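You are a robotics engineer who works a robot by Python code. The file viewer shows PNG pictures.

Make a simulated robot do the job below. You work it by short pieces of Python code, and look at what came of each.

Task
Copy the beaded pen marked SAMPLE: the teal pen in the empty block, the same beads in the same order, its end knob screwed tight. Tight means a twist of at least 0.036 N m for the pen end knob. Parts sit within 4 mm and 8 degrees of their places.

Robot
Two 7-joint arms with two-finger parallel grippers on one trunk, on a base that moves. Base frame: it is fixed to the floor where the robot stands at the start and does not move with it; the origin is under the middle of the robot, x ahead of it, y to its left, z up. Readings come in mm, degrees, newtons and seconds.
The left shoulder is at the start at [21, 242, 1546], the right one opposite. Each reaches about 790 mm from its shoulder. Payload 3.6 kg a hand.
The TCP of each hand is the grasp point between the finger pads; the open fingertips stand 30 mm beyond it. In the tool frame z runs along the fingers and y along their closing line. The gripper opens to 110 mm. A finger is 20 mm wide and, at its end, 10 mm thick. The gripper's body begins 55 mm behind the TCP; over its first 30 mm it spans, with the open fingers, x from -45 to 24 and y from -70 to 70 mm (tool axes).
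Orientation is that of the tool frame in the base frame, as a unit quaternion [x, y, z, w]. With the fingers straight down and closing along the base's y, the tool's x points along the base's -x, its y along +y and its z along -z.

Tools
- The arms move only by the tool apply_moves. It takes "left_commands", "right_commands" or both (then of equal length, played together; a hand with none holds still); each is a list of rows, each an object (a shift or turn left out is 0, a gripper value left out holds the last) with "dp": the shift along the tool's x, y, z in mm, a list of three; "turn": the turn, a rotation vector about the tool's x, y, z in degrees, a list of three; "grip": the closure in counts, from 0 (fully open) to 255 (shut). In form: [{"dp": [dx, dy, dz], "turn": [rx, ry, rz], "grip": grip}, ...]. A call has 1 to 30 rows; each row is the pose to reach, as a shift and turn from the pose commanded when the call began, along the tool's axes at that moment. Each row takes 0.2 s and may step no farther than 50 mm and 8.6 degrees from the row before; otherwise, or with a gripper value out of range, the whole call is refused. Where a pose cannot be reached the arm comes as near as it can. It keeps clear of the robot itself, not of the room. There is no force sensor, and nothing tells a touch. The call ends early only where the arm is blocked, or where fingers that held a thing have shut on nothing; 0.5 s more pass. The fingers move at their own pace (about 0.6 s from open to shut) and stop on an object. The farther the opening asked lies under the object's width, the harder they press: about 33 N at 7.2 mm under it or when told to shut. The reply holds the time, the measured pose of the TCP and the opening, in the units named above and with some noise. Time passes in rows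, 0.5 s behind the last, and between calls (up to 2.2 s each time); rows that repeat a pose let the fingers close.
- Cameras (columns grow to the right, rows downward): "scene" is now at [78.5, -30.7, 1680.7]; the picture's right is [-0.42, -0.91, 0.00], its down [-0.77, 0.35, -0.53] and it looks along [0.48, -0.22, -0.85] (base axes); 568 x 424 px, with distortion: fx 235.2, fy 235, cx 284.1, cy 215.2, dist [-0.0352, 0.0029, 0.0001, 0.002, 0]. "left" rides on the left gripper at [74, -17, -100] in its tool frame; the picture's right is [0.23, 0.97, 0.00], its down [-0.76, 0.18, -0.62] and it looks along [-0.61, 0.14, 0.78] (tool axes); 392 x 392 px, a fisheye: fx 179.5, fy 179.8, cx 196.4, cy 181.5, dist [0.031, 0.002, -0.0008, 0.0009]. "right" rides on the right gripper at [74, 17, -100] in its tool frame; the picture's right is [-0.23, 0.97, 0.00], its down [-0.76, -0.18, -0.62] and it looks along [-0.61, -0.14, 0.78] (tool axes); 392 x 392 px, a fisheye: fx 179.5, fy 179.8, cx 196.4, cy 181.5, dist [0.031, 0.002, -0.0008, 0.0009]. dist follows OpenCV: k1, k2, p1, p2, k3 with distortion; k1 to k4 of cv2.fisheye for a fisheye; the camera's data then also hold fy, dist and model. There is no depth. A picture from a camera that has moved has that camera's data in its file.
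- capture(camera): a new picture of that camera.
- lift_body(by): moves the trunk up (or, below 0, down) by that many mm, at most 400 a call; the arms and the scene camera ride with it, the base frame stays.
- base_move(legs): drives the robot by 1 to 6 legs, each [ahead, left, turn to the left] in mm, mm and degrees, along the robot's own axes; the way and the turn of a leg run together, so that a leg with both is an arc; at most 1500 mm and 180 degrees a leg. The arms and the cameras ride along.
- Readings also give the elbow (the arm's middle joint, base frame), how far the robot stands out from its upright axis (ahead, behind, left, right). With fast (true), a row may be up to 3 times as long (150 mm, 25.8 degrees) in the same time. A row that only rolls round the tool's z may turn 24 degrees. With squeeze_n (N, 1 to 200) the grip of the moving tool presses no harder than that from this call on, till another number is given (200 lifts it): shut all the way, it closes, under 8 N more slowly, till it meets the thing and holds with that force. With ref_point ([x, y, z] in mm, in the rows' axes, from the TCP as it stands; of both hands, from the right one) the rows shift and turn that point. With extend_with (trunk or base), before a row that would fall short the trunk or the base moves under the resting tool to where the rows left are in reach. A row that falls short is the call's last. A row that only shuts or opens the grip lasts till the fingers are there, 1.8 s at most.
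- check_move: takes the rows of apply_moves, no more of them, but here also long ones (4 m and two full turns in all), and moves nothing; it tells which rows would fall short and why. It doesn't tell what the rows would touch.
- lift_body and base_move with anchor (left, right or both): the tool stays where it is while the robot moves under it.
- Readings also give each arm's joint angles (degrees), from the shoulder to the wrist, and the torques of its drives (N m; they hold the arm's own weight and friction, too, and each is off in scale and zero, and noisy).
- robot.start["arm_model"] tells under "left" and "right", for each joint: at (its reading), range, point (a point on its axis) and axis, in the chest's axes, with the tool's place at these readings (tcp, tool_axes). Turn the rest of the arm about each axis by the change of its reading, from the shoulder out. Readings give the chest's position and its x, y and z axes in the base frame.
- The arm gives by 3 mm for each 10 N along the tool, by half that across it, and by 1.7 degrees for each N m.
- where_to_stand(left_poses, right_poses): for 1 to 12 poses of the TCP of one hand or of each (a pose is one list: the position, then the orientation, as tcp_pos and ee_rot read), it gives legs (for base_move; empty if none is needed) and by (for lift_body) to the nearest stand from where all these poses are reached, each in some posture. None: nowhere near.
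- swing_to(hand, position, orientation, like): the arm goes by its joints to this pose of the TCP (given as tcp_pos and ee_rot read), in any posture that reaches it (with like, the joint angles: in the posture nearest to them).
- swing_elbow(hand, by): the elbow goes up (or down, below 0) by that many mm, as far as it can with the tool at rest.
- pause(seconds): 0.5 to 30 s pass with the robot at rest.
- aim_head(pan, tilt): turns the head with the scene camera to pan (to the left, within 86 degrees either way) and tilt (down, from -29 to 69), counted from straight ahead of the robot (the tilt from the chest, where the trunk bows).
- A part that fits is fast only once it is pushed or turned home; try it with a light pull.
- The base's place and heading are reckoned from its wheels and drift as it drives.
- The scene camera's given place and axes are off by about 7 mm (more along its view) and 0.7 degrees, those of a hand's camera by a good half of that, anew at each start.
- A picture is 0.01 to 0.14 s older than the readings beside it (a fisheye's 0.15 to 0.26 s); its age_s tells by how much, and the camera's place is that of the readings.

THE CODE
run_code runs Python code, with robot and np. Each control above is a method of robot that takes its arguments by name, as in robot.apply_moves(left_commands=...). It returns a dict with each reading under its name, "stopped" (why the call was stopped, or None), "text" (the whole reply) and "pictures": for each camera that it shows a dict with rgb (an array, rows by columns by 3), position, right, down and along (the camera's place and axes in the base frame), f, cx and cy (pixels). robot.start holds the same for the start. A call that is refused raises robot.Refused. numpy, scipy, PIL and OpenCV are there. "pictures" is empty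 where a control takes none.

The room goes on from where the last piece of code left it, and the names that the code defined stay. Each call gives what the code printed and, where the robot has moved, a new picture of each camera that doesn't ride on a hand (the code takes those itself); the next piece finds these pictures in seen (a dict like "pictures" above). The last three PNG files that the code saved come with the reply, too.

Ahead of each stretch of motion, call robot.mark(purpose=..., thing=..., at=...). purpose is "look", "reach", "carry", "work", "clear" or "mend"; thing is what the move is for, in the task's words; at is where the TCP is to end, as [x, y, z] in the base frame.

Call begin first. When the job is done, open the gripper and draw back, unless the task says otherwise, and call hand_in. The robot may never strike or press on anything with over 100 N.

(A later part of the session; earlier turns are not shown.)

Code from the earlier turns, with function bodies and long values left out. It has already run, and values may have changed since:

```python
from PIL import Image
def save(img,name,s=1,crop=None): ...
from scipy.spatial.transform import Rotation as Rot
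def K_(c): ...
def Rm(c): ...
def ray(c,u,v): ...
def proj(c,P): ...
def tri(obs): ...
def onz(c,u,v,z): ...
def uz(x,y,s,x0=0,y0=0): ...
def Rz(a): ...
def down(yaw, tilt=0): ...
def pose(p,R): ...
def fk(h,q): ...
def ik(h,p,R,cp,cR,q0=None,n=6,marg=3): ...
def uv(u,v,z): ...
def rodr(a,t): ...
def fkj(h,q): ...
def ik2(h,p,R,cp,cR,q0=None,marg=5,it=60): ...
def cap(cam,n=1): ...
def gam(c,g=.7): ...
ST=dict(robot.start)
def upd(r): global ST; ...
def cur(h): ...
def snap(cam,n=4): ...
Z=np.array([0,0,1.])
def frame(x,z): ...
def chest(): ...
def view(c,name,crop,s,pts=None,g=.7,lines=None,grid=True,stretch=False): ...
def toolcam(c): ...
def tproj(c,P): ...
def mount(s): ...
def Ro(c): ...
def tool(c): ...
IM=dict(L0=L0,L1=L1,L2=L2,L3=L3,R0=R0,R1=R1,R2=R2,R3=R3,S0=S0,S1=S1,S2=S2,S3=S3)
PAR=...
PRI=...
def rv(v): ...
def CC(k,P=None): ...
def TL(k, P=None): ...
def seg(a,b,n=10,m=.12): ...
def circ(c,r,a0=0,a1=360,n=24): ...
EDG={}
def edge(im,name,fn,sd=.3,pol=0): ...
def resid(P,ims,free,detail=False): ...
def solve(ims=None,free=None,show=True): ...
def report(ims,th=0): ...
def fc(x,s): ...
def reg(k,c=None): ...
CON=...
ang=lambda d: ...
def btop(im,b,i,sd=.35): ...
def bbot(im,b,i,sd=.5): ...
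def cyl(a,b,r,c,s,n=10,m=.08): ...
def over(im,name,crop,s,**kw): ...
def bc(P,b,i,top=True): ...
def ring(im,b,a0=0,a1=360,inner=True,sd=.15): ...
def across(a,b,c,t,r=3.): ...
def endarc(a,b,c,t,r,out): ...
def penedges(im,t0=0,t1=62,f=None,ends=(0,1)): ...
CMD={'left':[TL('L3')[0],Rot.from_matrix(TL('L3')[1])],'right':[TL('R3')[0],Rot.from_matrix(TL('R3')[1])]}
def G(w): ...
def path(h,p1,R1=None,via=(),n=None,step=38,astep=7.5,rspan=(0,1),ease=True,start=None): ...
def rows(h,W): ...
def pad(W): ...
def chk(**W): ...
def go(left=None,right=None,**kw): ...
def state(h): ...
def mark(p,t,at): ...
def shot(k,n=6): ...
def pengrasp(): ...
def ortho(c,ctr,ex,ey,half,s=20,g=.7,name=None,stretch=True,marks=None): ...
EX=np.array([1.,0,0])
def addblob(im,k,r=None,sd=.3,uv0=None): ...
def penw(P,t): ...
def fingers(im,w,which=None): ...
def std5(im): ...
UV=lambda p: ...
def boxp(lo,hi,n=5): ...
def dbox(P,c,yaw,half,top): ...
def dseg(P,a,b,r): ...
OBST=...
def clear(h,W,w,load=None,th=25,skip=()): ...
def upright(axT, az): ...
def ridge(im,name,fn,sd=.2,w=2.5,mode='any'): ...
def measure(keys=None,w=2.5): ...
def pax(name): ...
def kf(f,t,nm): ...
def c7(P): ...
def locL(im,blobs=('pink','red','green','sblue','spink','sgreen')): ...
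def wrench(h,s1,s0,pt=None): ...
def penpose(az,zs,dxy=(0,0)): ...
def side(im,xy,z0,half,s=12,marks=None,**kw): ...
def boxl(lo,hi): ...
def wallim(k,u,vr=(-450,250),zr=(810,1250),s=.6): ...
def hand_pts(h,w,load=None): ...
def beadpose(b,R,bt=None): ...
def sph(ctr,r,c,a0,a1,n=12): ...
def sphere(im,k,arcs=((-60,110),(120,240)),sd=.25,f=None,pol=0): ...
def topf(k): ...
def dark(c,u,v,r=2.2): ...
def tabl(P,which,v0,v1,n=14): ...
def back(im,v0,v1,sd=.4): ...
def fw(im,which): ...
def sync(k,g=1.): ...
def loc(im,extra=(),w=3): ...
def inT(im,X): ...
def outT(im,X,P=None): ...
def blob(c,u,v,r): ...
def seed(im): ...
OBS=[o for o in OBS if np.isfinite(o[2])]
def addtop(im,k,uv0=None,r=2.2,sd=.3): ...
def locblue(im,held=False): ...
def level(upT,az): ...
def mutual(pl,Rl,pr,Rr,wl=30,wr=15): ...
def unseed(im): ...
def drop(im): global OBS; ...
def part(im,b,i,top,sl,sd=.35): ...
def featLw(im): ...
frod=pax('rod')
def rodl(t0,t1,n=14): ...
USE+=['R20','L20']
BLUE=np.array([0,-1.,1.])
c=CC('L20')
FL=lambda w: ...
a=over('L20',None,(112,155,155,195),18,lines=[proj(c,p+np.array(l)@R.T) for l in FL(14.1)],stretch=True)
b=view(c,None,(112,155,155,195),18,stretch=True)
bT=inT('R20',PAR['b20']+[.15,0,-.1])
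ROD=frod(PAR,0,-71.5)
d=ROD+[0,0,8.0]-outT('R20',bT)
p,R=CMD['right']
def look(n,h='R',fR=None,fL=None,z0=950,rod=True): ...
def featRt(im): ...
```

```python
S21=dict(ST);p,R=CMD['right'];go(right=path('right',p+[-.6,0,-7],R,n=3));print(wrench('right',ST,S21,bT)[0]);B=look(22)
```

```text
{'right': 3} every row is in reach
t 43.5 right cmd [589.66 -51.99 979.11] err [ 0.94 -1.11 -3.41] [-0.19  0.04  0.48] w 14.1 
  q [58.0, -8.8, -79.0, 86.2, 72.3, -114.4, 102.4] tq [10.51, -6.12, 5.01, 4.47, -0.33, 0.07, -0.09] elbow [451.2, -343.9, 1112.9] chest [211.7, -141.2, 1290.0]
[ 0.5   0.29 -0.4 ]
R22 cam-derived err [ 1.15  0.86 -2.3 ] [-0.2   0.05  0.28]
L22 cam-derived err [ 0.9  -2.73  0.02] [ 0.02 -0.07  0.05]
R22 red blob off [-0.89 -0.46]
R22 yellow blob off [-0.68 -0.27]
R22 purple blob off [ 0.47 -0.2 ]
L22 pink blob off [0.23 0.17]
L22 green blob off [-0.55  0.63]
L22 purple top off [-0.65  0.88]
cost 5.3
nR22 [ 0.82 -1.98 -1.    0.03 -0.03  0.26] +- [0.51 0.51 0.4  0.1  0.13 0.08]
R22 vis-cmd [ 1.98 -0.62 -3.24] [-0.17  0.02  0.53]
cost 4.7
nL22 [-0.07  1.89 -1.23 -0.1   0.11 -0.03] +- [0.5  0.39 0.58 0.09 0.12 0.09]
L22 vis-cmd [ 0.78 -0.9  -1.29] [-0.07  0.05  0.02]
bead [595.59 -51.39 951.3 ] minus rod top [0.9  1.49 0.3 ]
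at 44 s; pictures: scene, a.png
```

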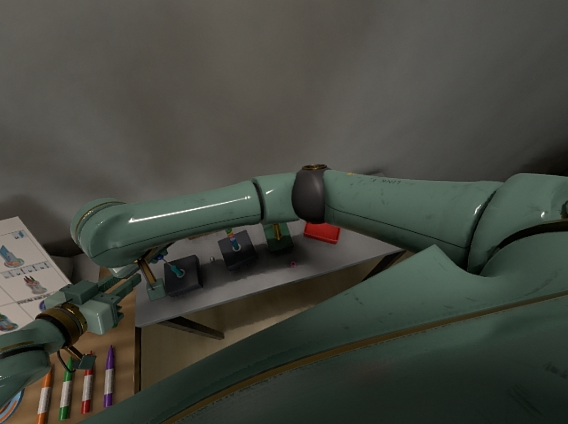

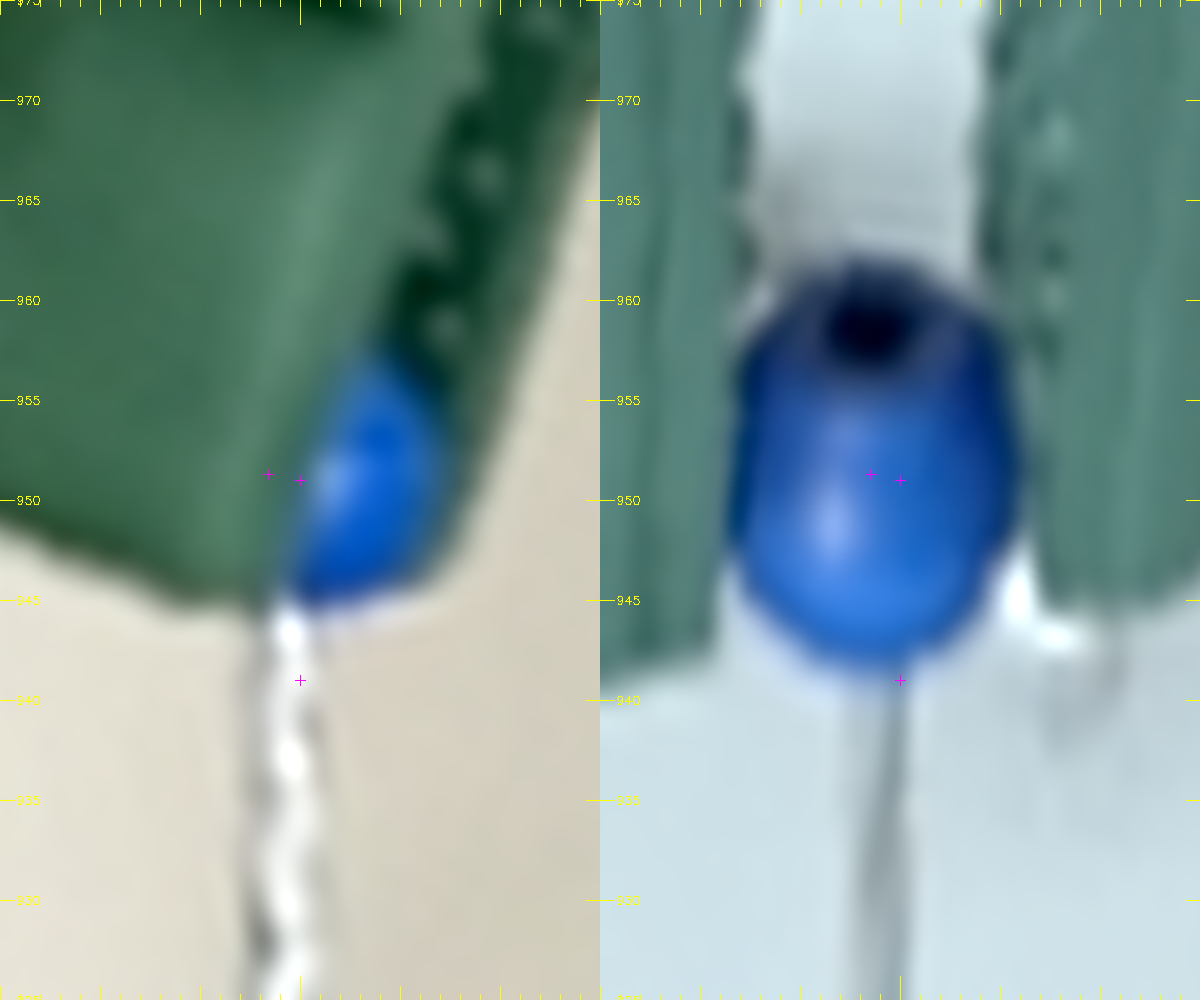

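```python
p,R=CMD['right'];W=path('right',p+[-.7,-.6,-63.5],R,via=[p+[-.7,-.9,-15]],step=18)
go(right=W);print(wrench('right',ST,S21,bT)[0]);shot('R23');shot('L23');PAR['nL23']=PAR['nL22'].copy();PAR['nR23']=PAR['nR22'].copy()
view(CC('R23'),'b.png',(0,0,392,260),3);view(CC('L23'),'c.png',(40,40,240,220),6);
```

```text
{'right': 5} every row is in reach
t 44.9 right cmd [588.96 -52.59 915.61] err [ 2.84 -1.11 -1.91] [-0.17  0.06  0.35] w 14.1 
  q [53.4, -8.3, -82.9, 79.8, 62.5, -102.6, 95.6] tq [10.35, -5.85, 4.69, 5.23, -0.3, 0.09, -0.11] elbow [440.3, -343.8, 1092.1] chest [211.7, -141.1, 1290.0]
[ 0.86  0.32 -0.65]
R23 cam-derived err [ 2.14  0.34 -0.23] [-0.26  0.07  0.25]
L23 cam-derived err [ 0.8  -2.63  0.02] [ 0.02 -0.07  0.05]
at 45 s; pictures: scene, b.png, c.png
```

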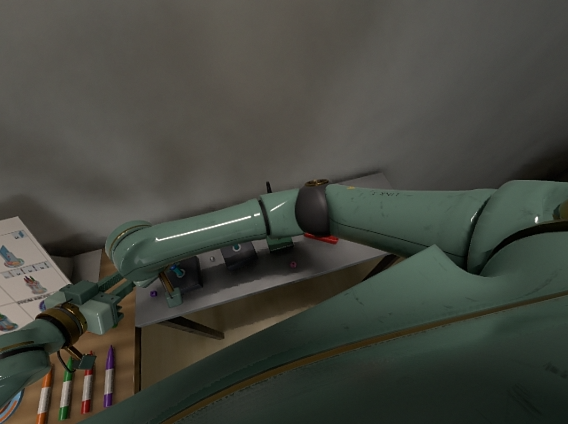

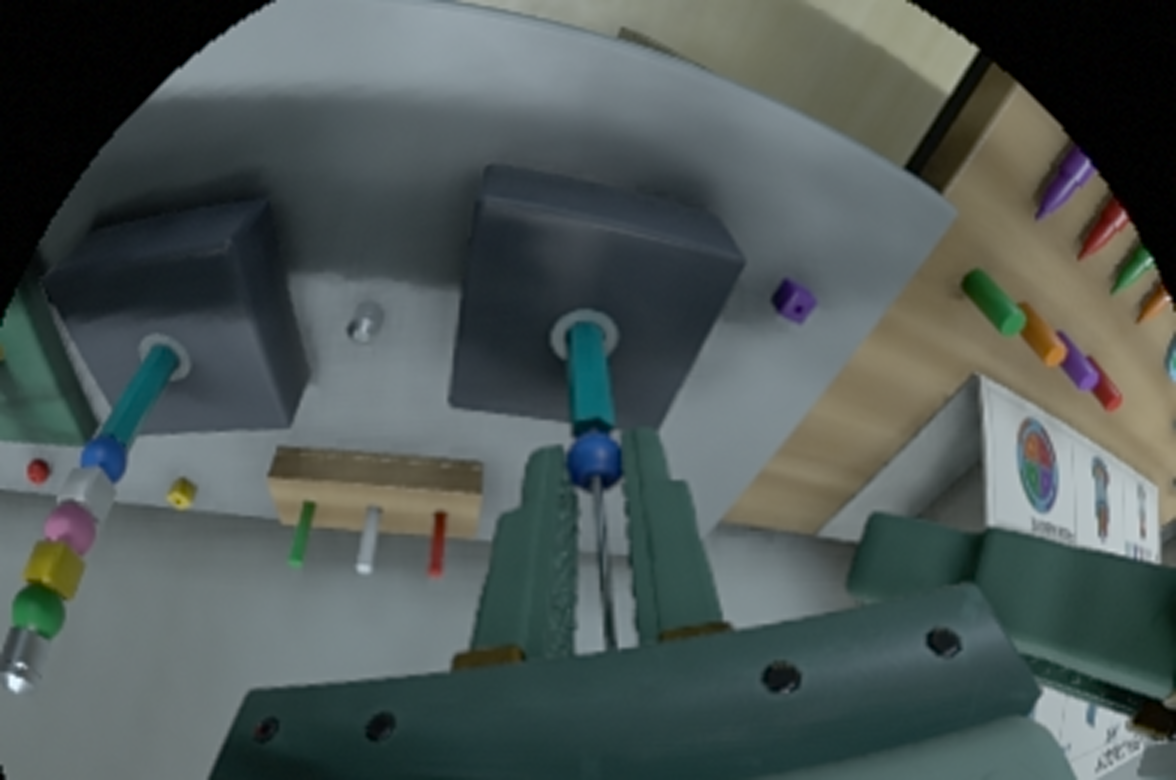

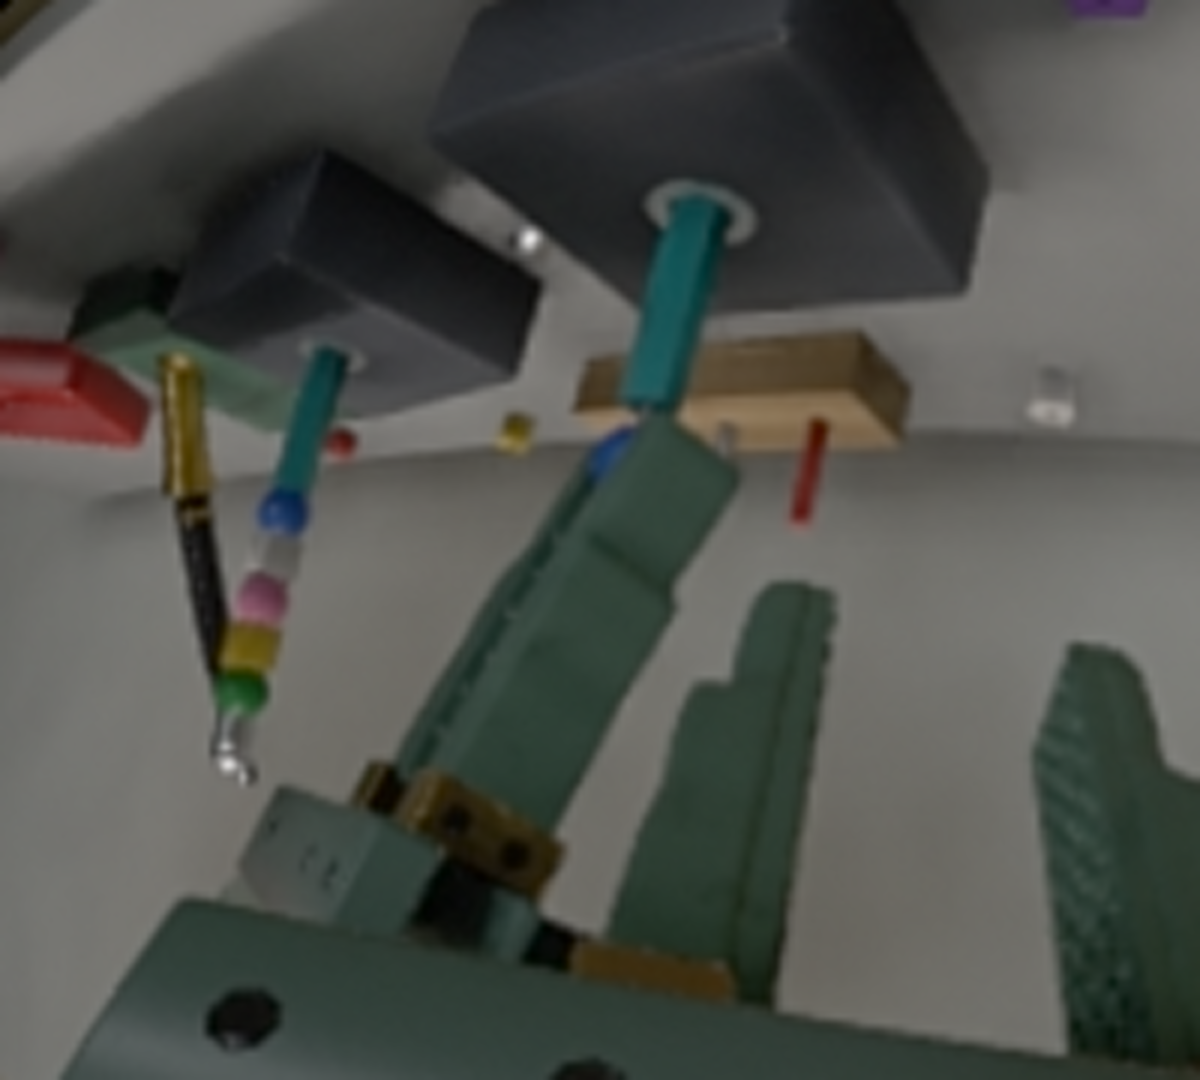

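```python
p,R=CMD['right'];mark('clear','blue bead',p-45*Rz(12).apply(EX))
go(right=[[p-[0,0,2.2],R,None],[p-[0,0,2.2],R,G(28)]])
CMD['right']=[CMD['right'][0]+[1.7,-.6,-1.8],Rot.from_rotvec([-.17,.05,.15],degrees=True)*CMD['right'][1]]
OBST['mypen']=lambda P:np.minimum(dseg(P,[594.6,-52.5,835],[594.6,-52.5,STACK-7],8),dseg(P,[594.6,-52.5,835],[594.6,-52.5,950],1.5));STACK=893
PAR['white']=PAR['wh']-[0,0,6.6]
Rw=down(-45,20);pw_=beadpose(PAR['white'],Rw);Rp=down(12,20);pp_=beadpose(PAR['pink'],Rp)
p,R=CMD['right'];hd=Rz(12).apply(EX)
WR=path('right',pp_+[0,0,18],Rp,via=[p-60*hd,[450,-200,915],pp_+[0,0,60]],step=44);clear('right',WR,28,th=40)
p,R=CMD['left'];WL=[[p,R,None]]*2+path('left',pw_+[0,0,18],Rw,via=[p+[70,15,0],pw_+[-15,15,75]],n=len(WR)-2);WL[2][2]=G(28);clear('left',WL,28,th=40)
print([round(mutual(a[0],a[1],b[0],b[1],30,28)) for a,b in zip(WL,WR)]);chk(left=WL,right=WR)
```

```text
{'right': 2} every row is in reach
t 45.6 right cmd [588.96 -52.59 913.41] err [ 2.14 -0.81 -2.61] [-0.3   0.16  0.34] w 28.1 
  q [53.1, -8.5, -83.1, 79.3, 62.1, -102.0, 95.3] tq [10.83, -6.65, 4.78, 4.91, -0.27, 0.08, -0.1] elbow [432.9, -344.4, 1093.9] chest [211.7, -141.1, 1290.0]
clearance {('fing', 'mypen'): (5.4, 1), ('body', 'mypen'): (21.9, 0.5), ('fing', 'table'): (18.5, 11), ('fing', 'deskpen'): (26.9, 11)}
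clearance {('fing', 'wall'): (18.9, 11), ('body', 'wall'): (17.1, 11), ('fing', 'pegs'): (19.4, 11), ('fing', 'table'): (18.6, 11)}
[21, 34, 65, 112, 163, 207, 236, 257, 274, 284, 286]
{'left': 11, 'right': 11} every row is in reach
at 46 s; pictures: scene
```

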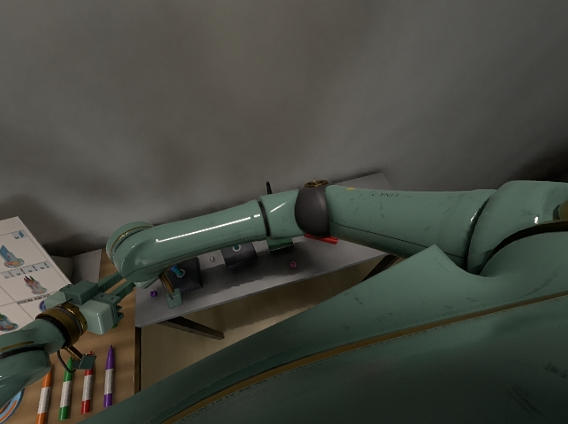

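```python
p,R=CMD['right'];WR=path('right',pp_+[0,0,18],Rp,via=[p-30*hd,p-85*hd,[450,-210,915],pp_+[0,0,60]],step=46);clear('right',WR,28,th=30)
mark('reach','white bead',pw_)
go(left=WL,right=WR);shot('L24',8);shot('R24',8)
for im,n in (('L24','a.png'),('R24','b.png')):
    c=CC(im);view(c,n,(0,0,392,260),4,pts=proj(c,[PAR['hole'],PAR['shole'],PAR['wh'],PAR['green'],PAR['pink'],PAR['red'],PAR['yellow']]))
```

```text
clearance {('fing', 'mypen'): (5.7, 0.5), ('body', 'mypen'): (22.5, 0.5), ('fing', 'table'): (18.5, 10), ('fing', 'deskpen'): (26.9, 10)}
{'left': 11, 'right': 11} every row is in reach
t 48.9 left cmd [735.72 -57.49 851.08] err [-0.12 -0.41  0.32] [ 0.12 -0.26 -0.22] w 27.1 
  q [43.9, 25.9, -55.9, 76.0, 66.9, -76.4, 22.8] tq [13.78, 1.62, 4.75, 6.2, -0.06, 0.44, 0.02] elbow [477.3, 180.5, 1073.5] chest [211.6, -141.4, 1290.4]
t 48.9 right cmd [ 459.26 -314.02  851.03] err [-2.86  2.22 -2.83] [-0.25 -0.18  0.08] w 28.1 
  q [18.6, 40.2, -66.2, 124.1, 41.5, -94.4, 79.8] tq [4.48, 2.33, 2.9, 6.54, -0.31, 0.03, -0.02] elbow [243.4, -572.2, 1046.1] chest [211.6, -141.4, 1290.4]
L24 cam-derived err [ 0.58 -0.13 -0.08] [ 0.15 -0.24 -0.18]
R24 cam-derived err [-1.58  3.13 -1.49] [-0.18 -0.08  0.03]
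at 49 s; pictures: scene, a.png, b.png
```

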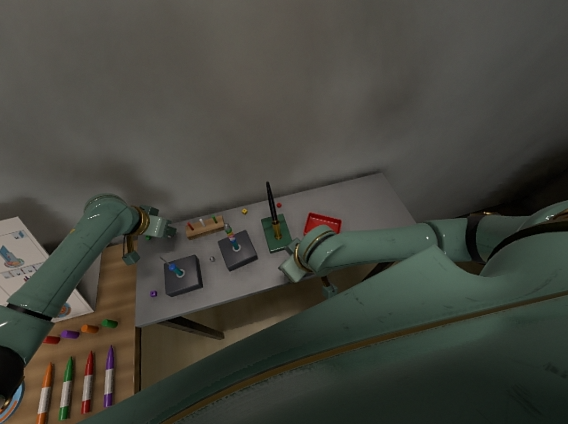

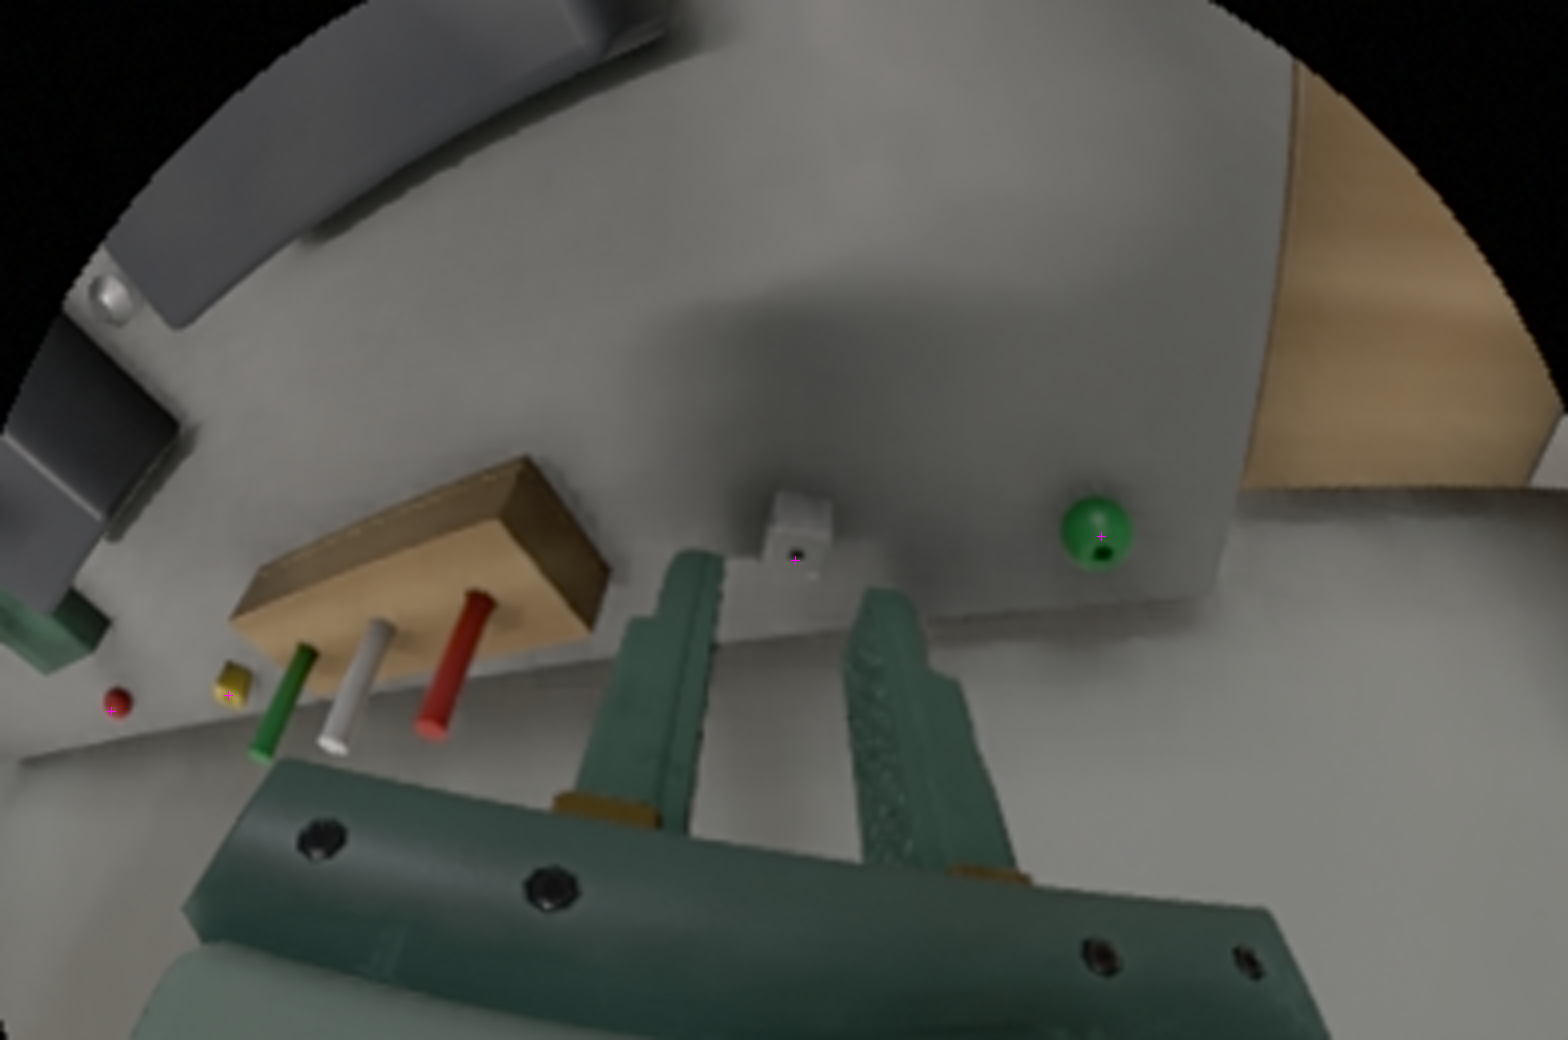

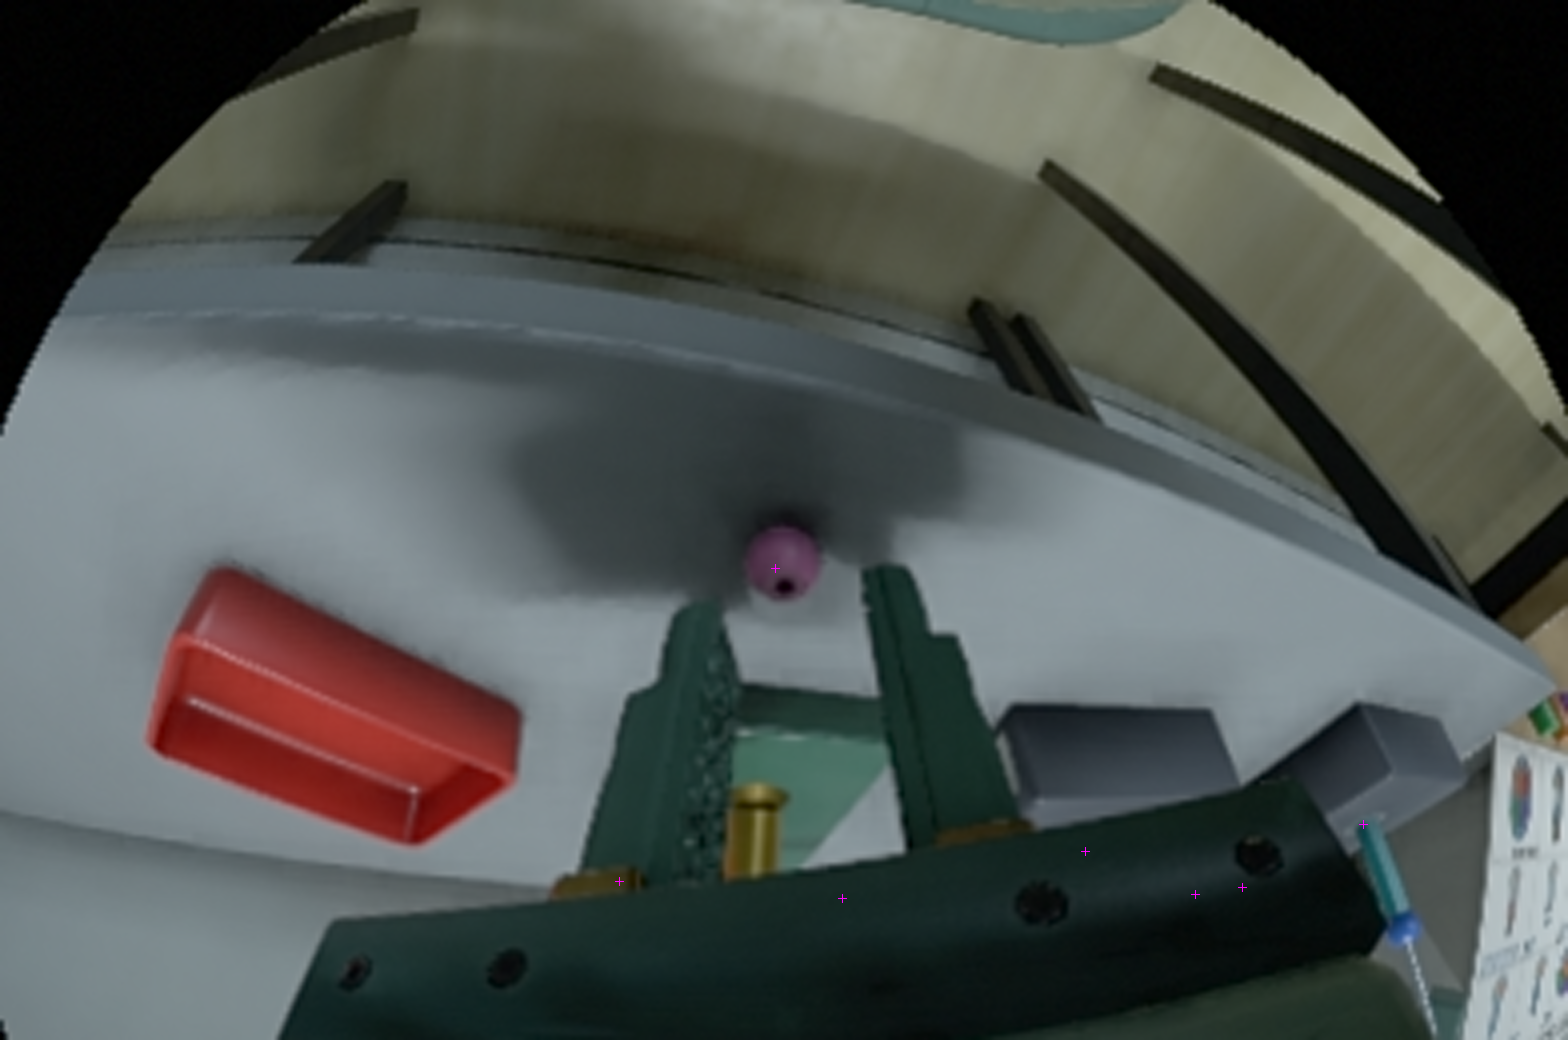

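```python
def addpt(im,k,uv0=None,r=2.,sd=.25):
    c=CC(im);p=proj(c,PAR[k]) if uv0 is None else uv0;u,v=dark(c,*p,r);print(im,k,'off',np.array([u,v])-p)
    if np.isfinite(u):OBS.append((im,k,u,v,sd))
addpt('L24','wh',uz(797,555,4));addtop('L24','green',uz(1102,552,4));addblob('L24','red',sd=.4);addblob('L24','yellow',sd=.5)
solve(['L24'],['nL24'],show=False);sphere('L24','green',((-60,50),(130,240)));part('L24',0,3,1,slice(11,16));part('L24',0,0,1,slice(0,4))
addtop('R24','pink',uz(785,586,4));solve(['R24'],['nR24'],show=False);sphere('R24','pink',((-50,50),(130,230)));bbot('R24',1,1);bbot('R24',0,1);btop('R24',0,2)
EDG[('R24','b0t2')]['fn']=lambda P,im,c:seg(bc(P,0,2),bc(P,0,3),16)[:6]
loc('L24',w=2);loc('R24',w=2);USE+=['L24','R24'];solve(USE,show=False);measure(['L24','R24'],1.5);loc('L24',w=1.5);loc('R24',w=1.5)
print({k:PAR[k] for k in ('wh','green','pink','yellow','zt','bh','br','hole','dleft','dright')});ROD=frod(PAR,0,-71.5);print(ROD)
PAR['white']=PAR['wh']-[0,0,6.6]
print('wall',[UV(onz(CC('R24'),*uz(*a,4),0)) for a in [(250,218),(500,224),(800,272)]])
print(beadpose(PAR['white'],Rw)-TL('L24')[0],beadpose(PAR['pink'],Rp)-TL('R24')[0])
over('L24','a.png',(0,40,300,200),5);over('R24','b.png',(150,110,392,240),6);
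```

```text
L24 wh off [-0.11 -0.16]
L24 green top off [0.15 0.27]
L24 red blob off [ 1.13 -1.35]
L24 yellow blob off [ 1.   -1.56]
R24 pink top off [-0.19  0.08]
cost 6.2
nL24 [-1.42  0.62  2.8  -0.11 -0.04  0.03] +- [0.34 0.27 0.2  0.1  0.11 0.08]
L24 vis-cmd [-0.77  0.4   2.89] [ 0.04 -0.28 -0.15]
cost 14.0
nR24 [ 0.67 -1.82 -1.06 -0.18  0.01  0.12] +- [0.68 0.38 0.71 0.12 0.14 0.12]
('R24', 'pink_s0') (12, np.float64(-0.14), np.float64(0.41))
('R24', 'pink_s1') (12, np.float64(-0.15), np.float64(0.6))
R24 vis-cmd [-0.93  1.33 -2.59] [-0.36 -0.07  0.15]
cost 4.5
nL24 [-1.14  0.5   2.47 -0.11  0.02  0.02] +- [0.33 0.26 0.19 0.1  0.11 0.08]
L24 vis-cmd [-0.56  0.25  2.49] [ 0.03 -0.22 -0.16]
cost 13.5
nR24 [ 0.77 -1.59 -1.43 -0.15 -0.    0.07] +- [0.67 0.36 0.72 0.11 0.14 0.11]
('R24', 'pink_s0') (12, np.float64(-0.19), np.float64(0.42))
('R24', 'pink_s1') (12, np.float64(-0.21), np.float64(0.59))
R24 vis-cmd [-0.82  1.49 -2.94] [-0.34 -0.08  0.1 ]
{'wh': array([739.48, -61.05, 813.59]), 'green': array([767.66,  -2.51, 806.72]), 'pink': array([ 464.02, -312.82,  807.1 ]), 'yellow': array([ 687.4 , -284.78,  807.36]), 'zt': array([800.59]), 'bh': array([6.39]), 'br': array([7.75]), 'hole': array([595.01, -52.72, 835.15]), 'dleft': array([-0.59,  2.17,  3.59, -0.19,  0.29,  0.07]), 'dright': array([-1.45,  1.13,  1.08,  0.3 , -0.17, -0.37])}
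[594.81 -52.88 951.  ]
wall [array([ 767.03, -762.14,    0.  ]), array([ 766.94, -414.15,    0.  ]), array([765.11, -30.23,   0.  ])]
[  0.69  -0.19 -20.77] [  0.56  -1.35 -15.2 ]
at 49 s; pictures: a.png, b.png
```

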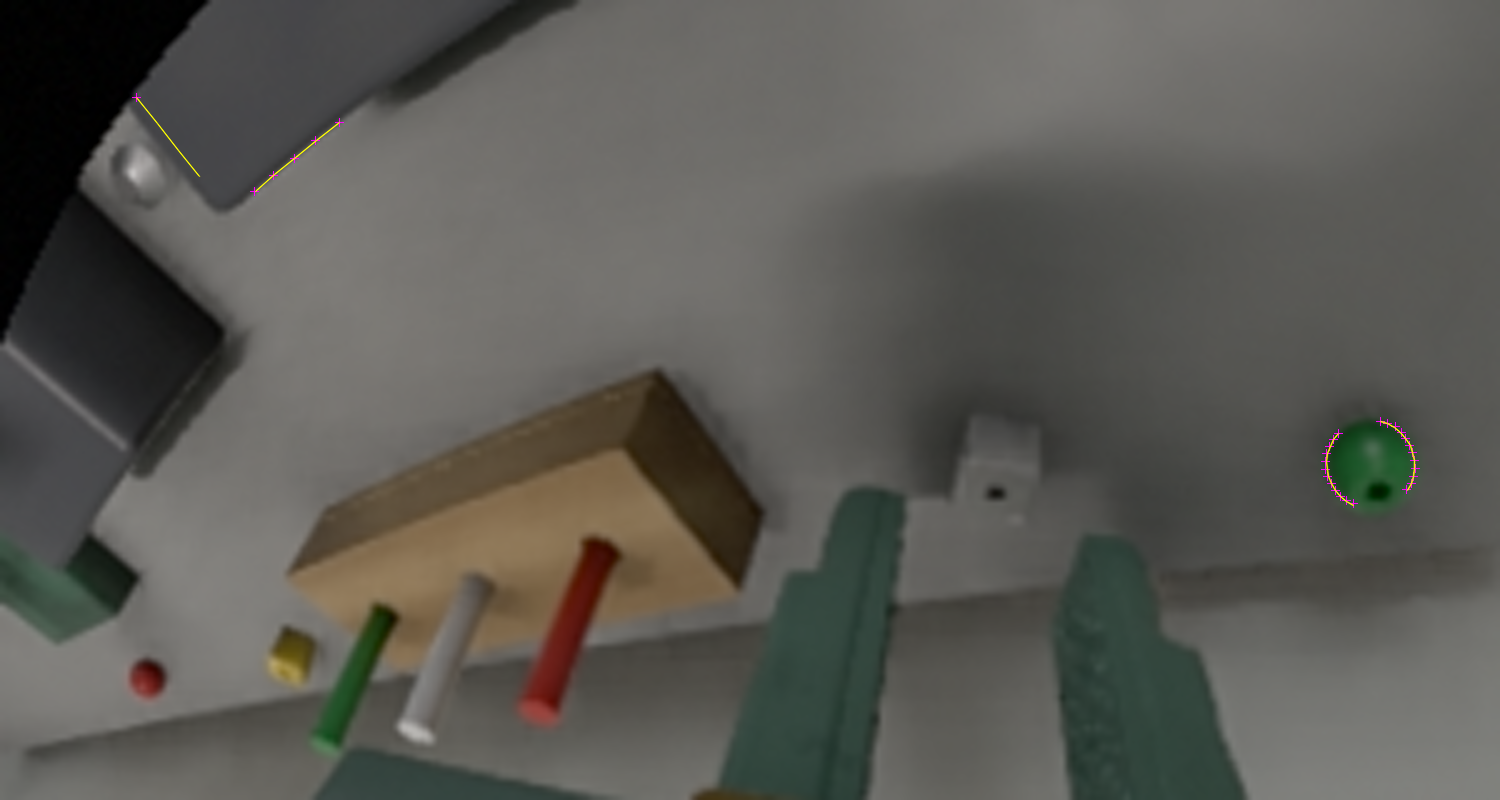

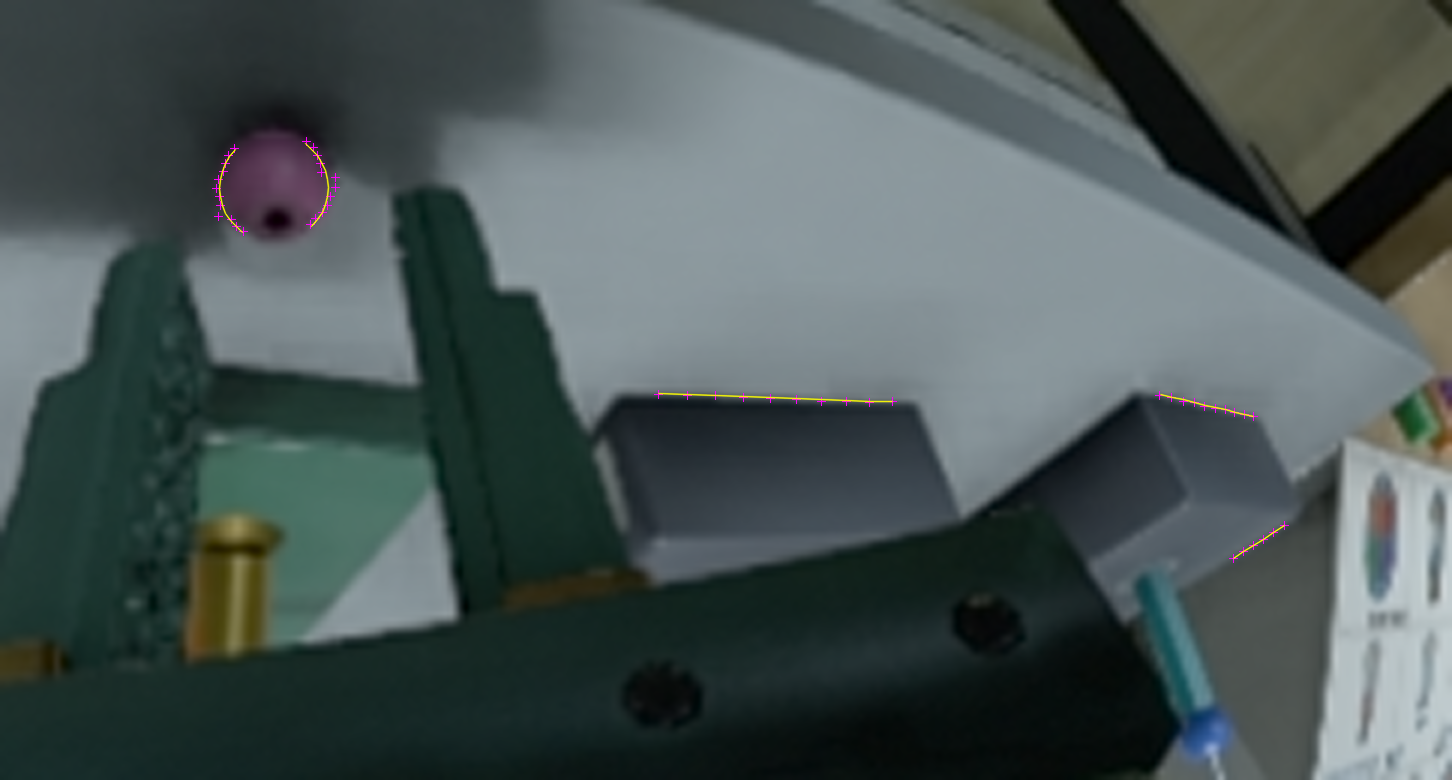

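```python
def psync(k,g=1.):
    h=IM[k]['cam'];p,R=TL(k);CMD[h]=[CMD[h][0]+g*(p-CMD[h][0]),CMD[h][1]]
psync('L24',.75);psync('R24',.9)
pw_=beadpose(PAR['white']+[0,0,.3],Rw);pp_=beadpose(PAR['pink']+[0,0,.2],Rp);mark('reach','white bead',pw_)
WL=path('left',pw_,n=3);WR=path('right',pp_,n=3);WL[0][2]=G(22);WR[0][2]=G(23)
go(left=WL,right=WR);shot('L25',8);shot('R25',8)
def fLwhite(im,held=False):
    addblob(im,'red',sd=.5);addblob(im,'green',sd=1.);solve([im],['n'+im],show=False)
    if not held:addpt(im,'wh')
    addtop(im,'green');solve([im],['n'+im],show=False);sphere(im,'green',((-60,50),(130,240)))
PINK=np.array([1.,-1,0])
def fRpink(im):
    addblob(im,'pink',sd=1.5);solve([im],['n'+im],show=False)
    addtop(im,'pink');solve([im],['n'+im],show=False);sphere(im,'pink',((-50,50),(130,230)),pol=PINK);bbot(im,0,1);part(im,1,1,0,slice(0,8))
fLwhite('L25');loc('L25',w=2);fRpink('R25');loc('R25',w=2)
print(inT('L25',PAR['white']),outT('L25',[10,0,30]),inT('R25',PAR['pink']),outT('R25',[10,0,30]))
Image.fromarray(np.hstack([over('L25',None,(160,120,240,200),9,g=.5),over('R25',None,(160,120,240,200),9,g=.5)])).save('a.png')
```

```text
{'left': 3, 'right': 3} every row is in reach
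t 49.8 left cmd [735.85 -57.42 833.09] err [-0.05 -0.68 -1.29] [ 0.12 -0.26 -0.22] w 22.3 
  q [42.9, 24.7, -56.3, 72.7, 65.1, -73.0, 20.4] tq [11.92, 1.87, 4.04, 5.61, -0.01, 0.27, -0.05] elbow [475.3, 175.5, 1069.7] chest [211.6, -141.4, 1290.5]
t 49.8 right cmd [ 459.   -313.88  833.1 ] err [1.3  1.88 2.  ] [-0.25 -0.18  0.08] w 23.8 
  q [18.5, 39.7, -66.7, 121.4, 39.7, -91.3, 78.3] tq [4.44, 2.55, 2.89, 6.29, -0.33, 0.15, -0.06] elbow [240.6, -568.9, 1041.0] chest [211.6, -141.4, 1290.5]
L25 cam-derived err [ 0.58 -2.62 -0.86] [ 0.01 -0.36 -0.28]
R25 cam-derived err [1.21 3.42 3.1 ] [-0.11 -0.11  0.05]
L25 red blob off [0.22 0.67]
L25 green blob off [-0.7   1.37]
L25 wh off [ 0.98 -0.67]
L25 green top off [-1.15 -0.19]
cost 8.0
nL25 [-2.73  1.73  1.25  0.17  0.01  0.15] +- [0.51 0.37 0.46 0.13 0.14 0.13]
('L25', 'red') [ 0.53 -0.45]
('L25', 'green') [-0.58 -0.55]
L25 vis-cmd [-2.02 -0.47  0.2 ] [ 0.17 -0.34 -0.13]
R25 pink blob off [ 1.98 -0.52]
R25 pink top off [1.   0.32]
cost 4.6
nR25 [ 0.64 -1.97 -0.8  -0.2   0.06  0.06] +- [0.7  0.43 0.68 0.14 0.15 0.13]
R25 vis-cmd [1.77 1.32 2.17] [-0.31 -0.05  0.11]
[ 3.21  1.61 26.84] [734.64 -58.42 801.68] [ 6.69 -0.77 27.54] [ 461.64 -312.56  803.65]
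at 50 s; pictures: scene, a.png
```

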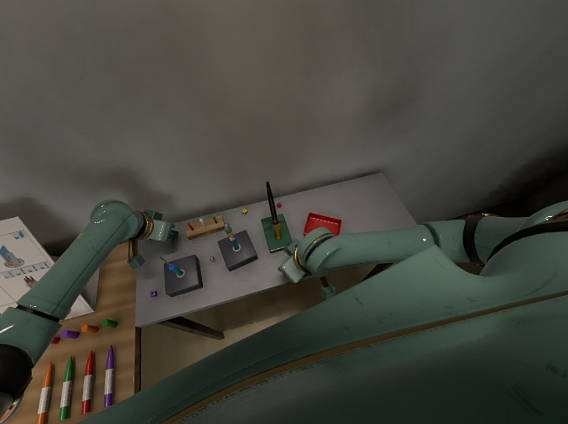

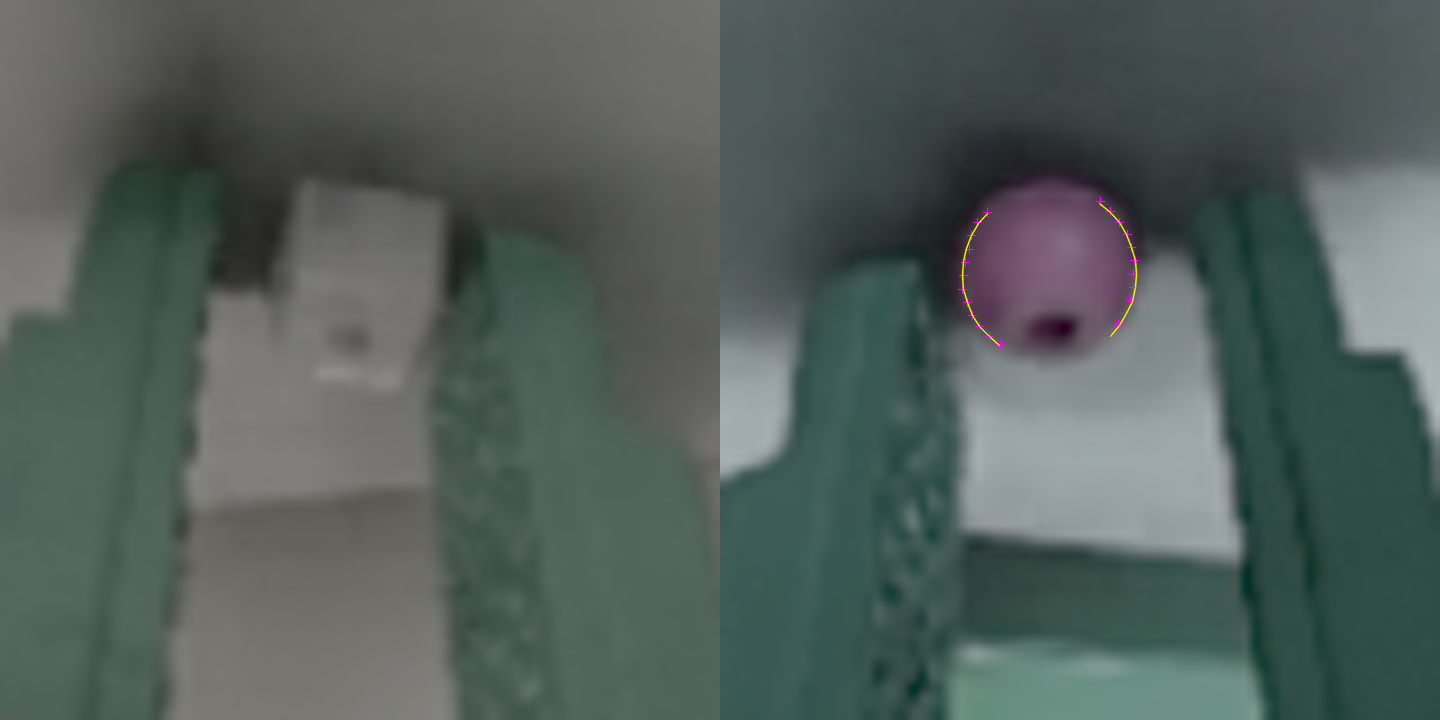

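```python
dl=(beadpose(PAR['white']+[0,0,.2],Rw)-TL('L25')[0])*.8;dr=(beadpose(PAR['pink']+[0,0,.2],Rp)-TL('R25')[0])*.8;print(dl,dr)
go(left=[[CMD['left'][0]+dl,CMD['left'][1],None]],right=[[CMD['right'][0]+dr,CMD['right'][1],None]]);shot('L26',8);shot('R26',8)
fLwhite('L26');loc('L26',w=2);fRpink('R26');loc('R26',w=2)
a,b=inT('L26',PAR['white']),inT('R26',PAR['pink']);print(a,outT('L26',[10,0,30]),b,outT('R26',[10,0,30]))
A=[over('L26',None,(160,120,240,200),9,g=.5),over('R26',None,(160,120,240,200),9,g=.5)]
Image.fromarray(np.hstack(A)).save('a.png')
if abs(a[1])<1.2 and abs(b[1])<.7 and b[2]<27.2 and a[2]<27.8 and b[0]<6.3:
    go(left=[CMD['left']+[255]],right=[CMD['right']+[255]],squeeze_n=15);shot('L27',8);shot('R27',8)
    Image.fromarray(np.hstack([view(IM[k],None,(160,120,240,200),9,g=.5) for k in ('L27','R27')])).save('b.png')
```

```text
[ 1.61  0.38 -0.24] [-1.42 -1.05 -1.73]
{'left': 1, 'right': 1} every row is in reach
t 50.9 left cmd [737.47 -57.05 832.85] err [ 0.13 -1.25 -1.45] [ 0.12 -0.26 -0.22] w 22.3 
  q [43.1, 24.4, -56.2, 72.0, 65.4, -73.0, 19.9] tq [13.77, 0.45, 4.09, 5.6, -0.01, 0.55, -0.07] elbow [475.9, 170.4, 1072.3] chest [211.3, -141.2, 1290.4]
t 50.9 right cmd [ 457.58 -314.94  831.36] err [1.32 0.44 1.84] [-0.24 -0.07 -0.03] w 23.8 
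  q [18.2, 40.1, -66.8, 121.5, 39.2, -90.7, 78.2] tq [5.0, 2.87, 2.88, 6.36, -0.27, 0.12, -0.07] elbow [241.9, -572.1, 1044.6] chest [211.3, -141.2, 1290.4]
L26 cam-derived err [-0.29 -1.14 -1.35] [ 0.15 -0.18 -0.22]
R26 cam-derived err [-0.59  1.66  3.65] [-0.23 -0.18  0.06]
L26 red blob off [0.46 0.64]
L26 green blob off [-0.63  1.52]
L26 wh off [ 0.41 -0.5 ]
L26 green top off [-0.34 -0.2 ]
cost 4.8
nL26 [-1.54  0.77  0.75  0.07 -0.02  0.06] +- [0.45 0.31 0.41 0.11 0.14 0.11]
('L26', 'green') [-0.41 -0.55]
L26 vis-cmd [-1.75 -0.21 -0.63] [ 0.22 -0.2  -0.17]
R26 pink blob off [1.67 0.51]
R26 pink top off [-0.79  0.34]
cost 8.1
nR26 [ 0.6  -1.34 -0.94 -0.14  0.13  0.  ] +- [0.71 0.41 0.68 0.13 0.15 0.13]
('R26', 'pink_top') [ 1.04 -0.03]
R26 vis-cmd [-0.15  0.15  2.45] [-0.37 -0.04  0.06]
[ 3.6  -0.14 25.54] [736.44 -57.75 800.61] [ 2.68  0.72 27.45] [ 458.31 -314.81  802.21]
at 51 s; pictures: scene, a.png
```

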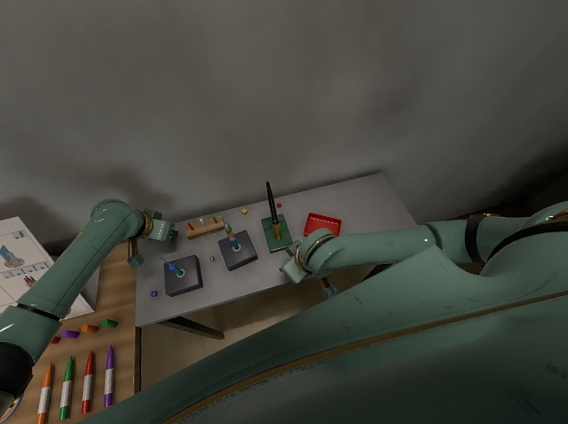

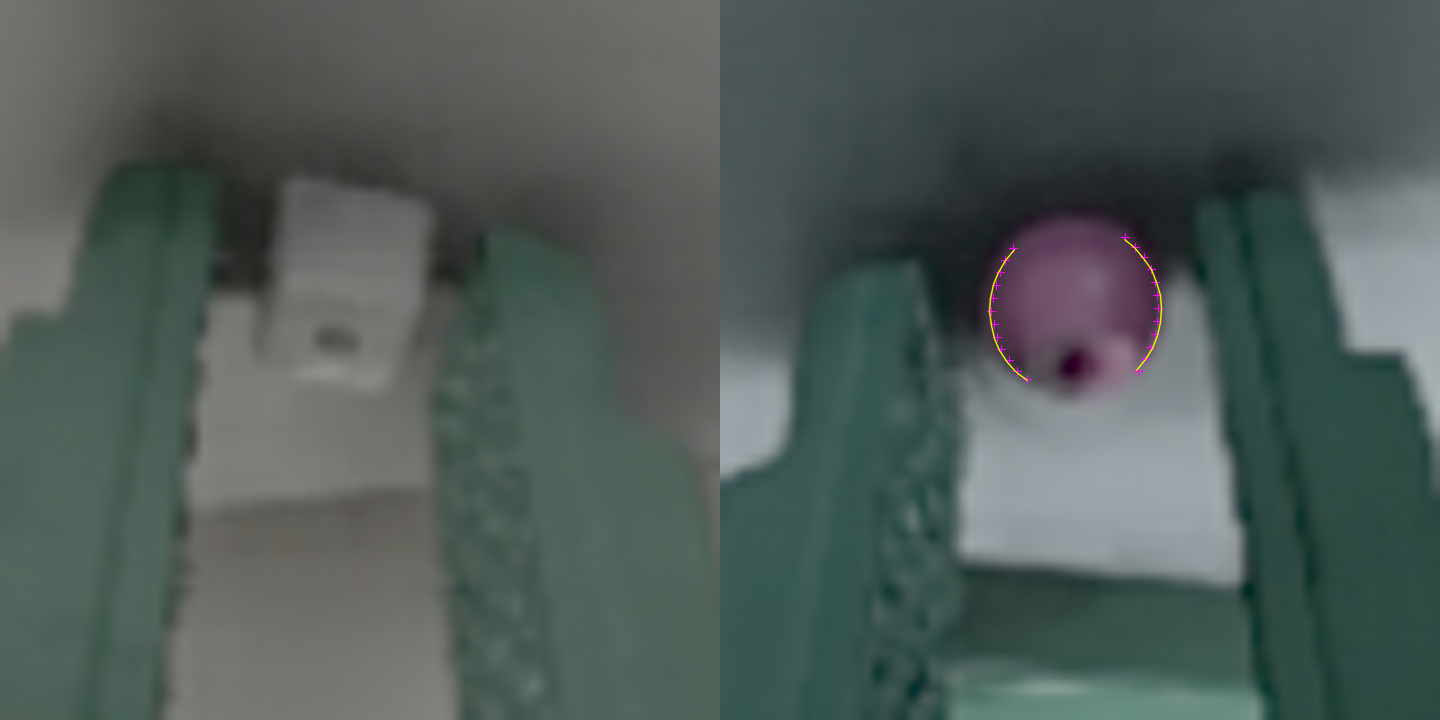

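```python
p,R=CMD['right'];p=p+R.apply([0,.4,0])+[.3,0,-.9]
go(left=[CMD['left']+[None],CMD['left']+[255]],right=[[p,R,None],[p,R,255]],squeeze_n=15);shot('L27',8);shot('R27',8)
Image.fromarray(np.hstack([view(IM[k],None,(160,120,240,200),9,g=.5) for k in ('L27','R27')])).save('b.png')
fLwhite('L27',True);loc('L27',w=2);fRpink('R27');EDG.pop(('R27','pink_s0'));EDG.pop(('R27','pink_s1'));sphere('R27','pink',((40,140),(220,320)),pol=PINK);loc('R27',w=2)
a,b=inT('L27',PAR['white']),inT('R27',PAR['pink']);print(a,outT('L27',[10,0,30]),b,outT('R27',[10,0,30]))
```

```text
{'left': 2, 'right': 2} every row is in reach
t 52.7 left cmd [737.47 -57.05 832.85] err [ 0.63 -1.65 -1.55] [ 0.09  0.02 -0.11] w 12.5 
  q [43.3, 24.3, -56.2, 71.7, 65.7, -73.1, 19.9] tq [13.46, 0.5, 4.44, 5.35, 0.0, 0.55, -0.06] elbow [475.8, 169.8, 1071.6] chest [211.4, -141.3, 1290.4]
t 52.7 right cmd [ 457.8  -314.55  830.46] err [-0.6   0.65  2.14] [-0.24 -0.07 -0.03] w 14.2 
  q [18.2, 40.1, -66.8, 121.2, 39.2, -90.4, 78.0] tq [4.83, 2.89, 2.96, 5.9, -0.27, 0.11, -0.09] elbow [247.0, -571.3, 1042.0] chest [211.4, -141.3, 1290.4]
L27 cam-derived err [-0.53 -2.31 -1.08] [ 0.02  0.07 -0.16]
R27 cam-derived err [0.4  0.14 2.77] [-0.15 -0.02  0.11]
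L27 red blob off [-0.81  0.25]
L27 green blob off [-1.17  0.89]
L27 green top off [ 0.06 -0.12]
cost 6.1
nL27 [ 0.37  1.27 -0.17  0.12 -0.03  0.14] +- [0.7  0.35 0.59 0.12 0.14 0.13]
('L27', 'green_top') [-0.72 -0.01]
L27 vis-cmd [ 0.02 -0.7  -1.32] [ 0.13  0.04 -0.02]
R27 pink blob off [-0.   1.6]
R27 pink top off [-0.26 -0.25]
cost 6.6
nR27 [ 0.14  0.34 -1.41 -0.05  0.   -0.04] +- [0.72 0.38 0.71 0.11 0.14 0.12]
('R27', 'pink') [ 0.03 -1.03]
R27 vis-cmd [0.54 0.35 1.35] [-0.2  -0.02  0.07]
[ 4.82 -0.95 24.35] [738.07 -58.29 799.92] [ 2.96  0.25 25.23] [ 459.2  -314.12  800.2 ]
at 53 s; pictures: scene, b.png
```

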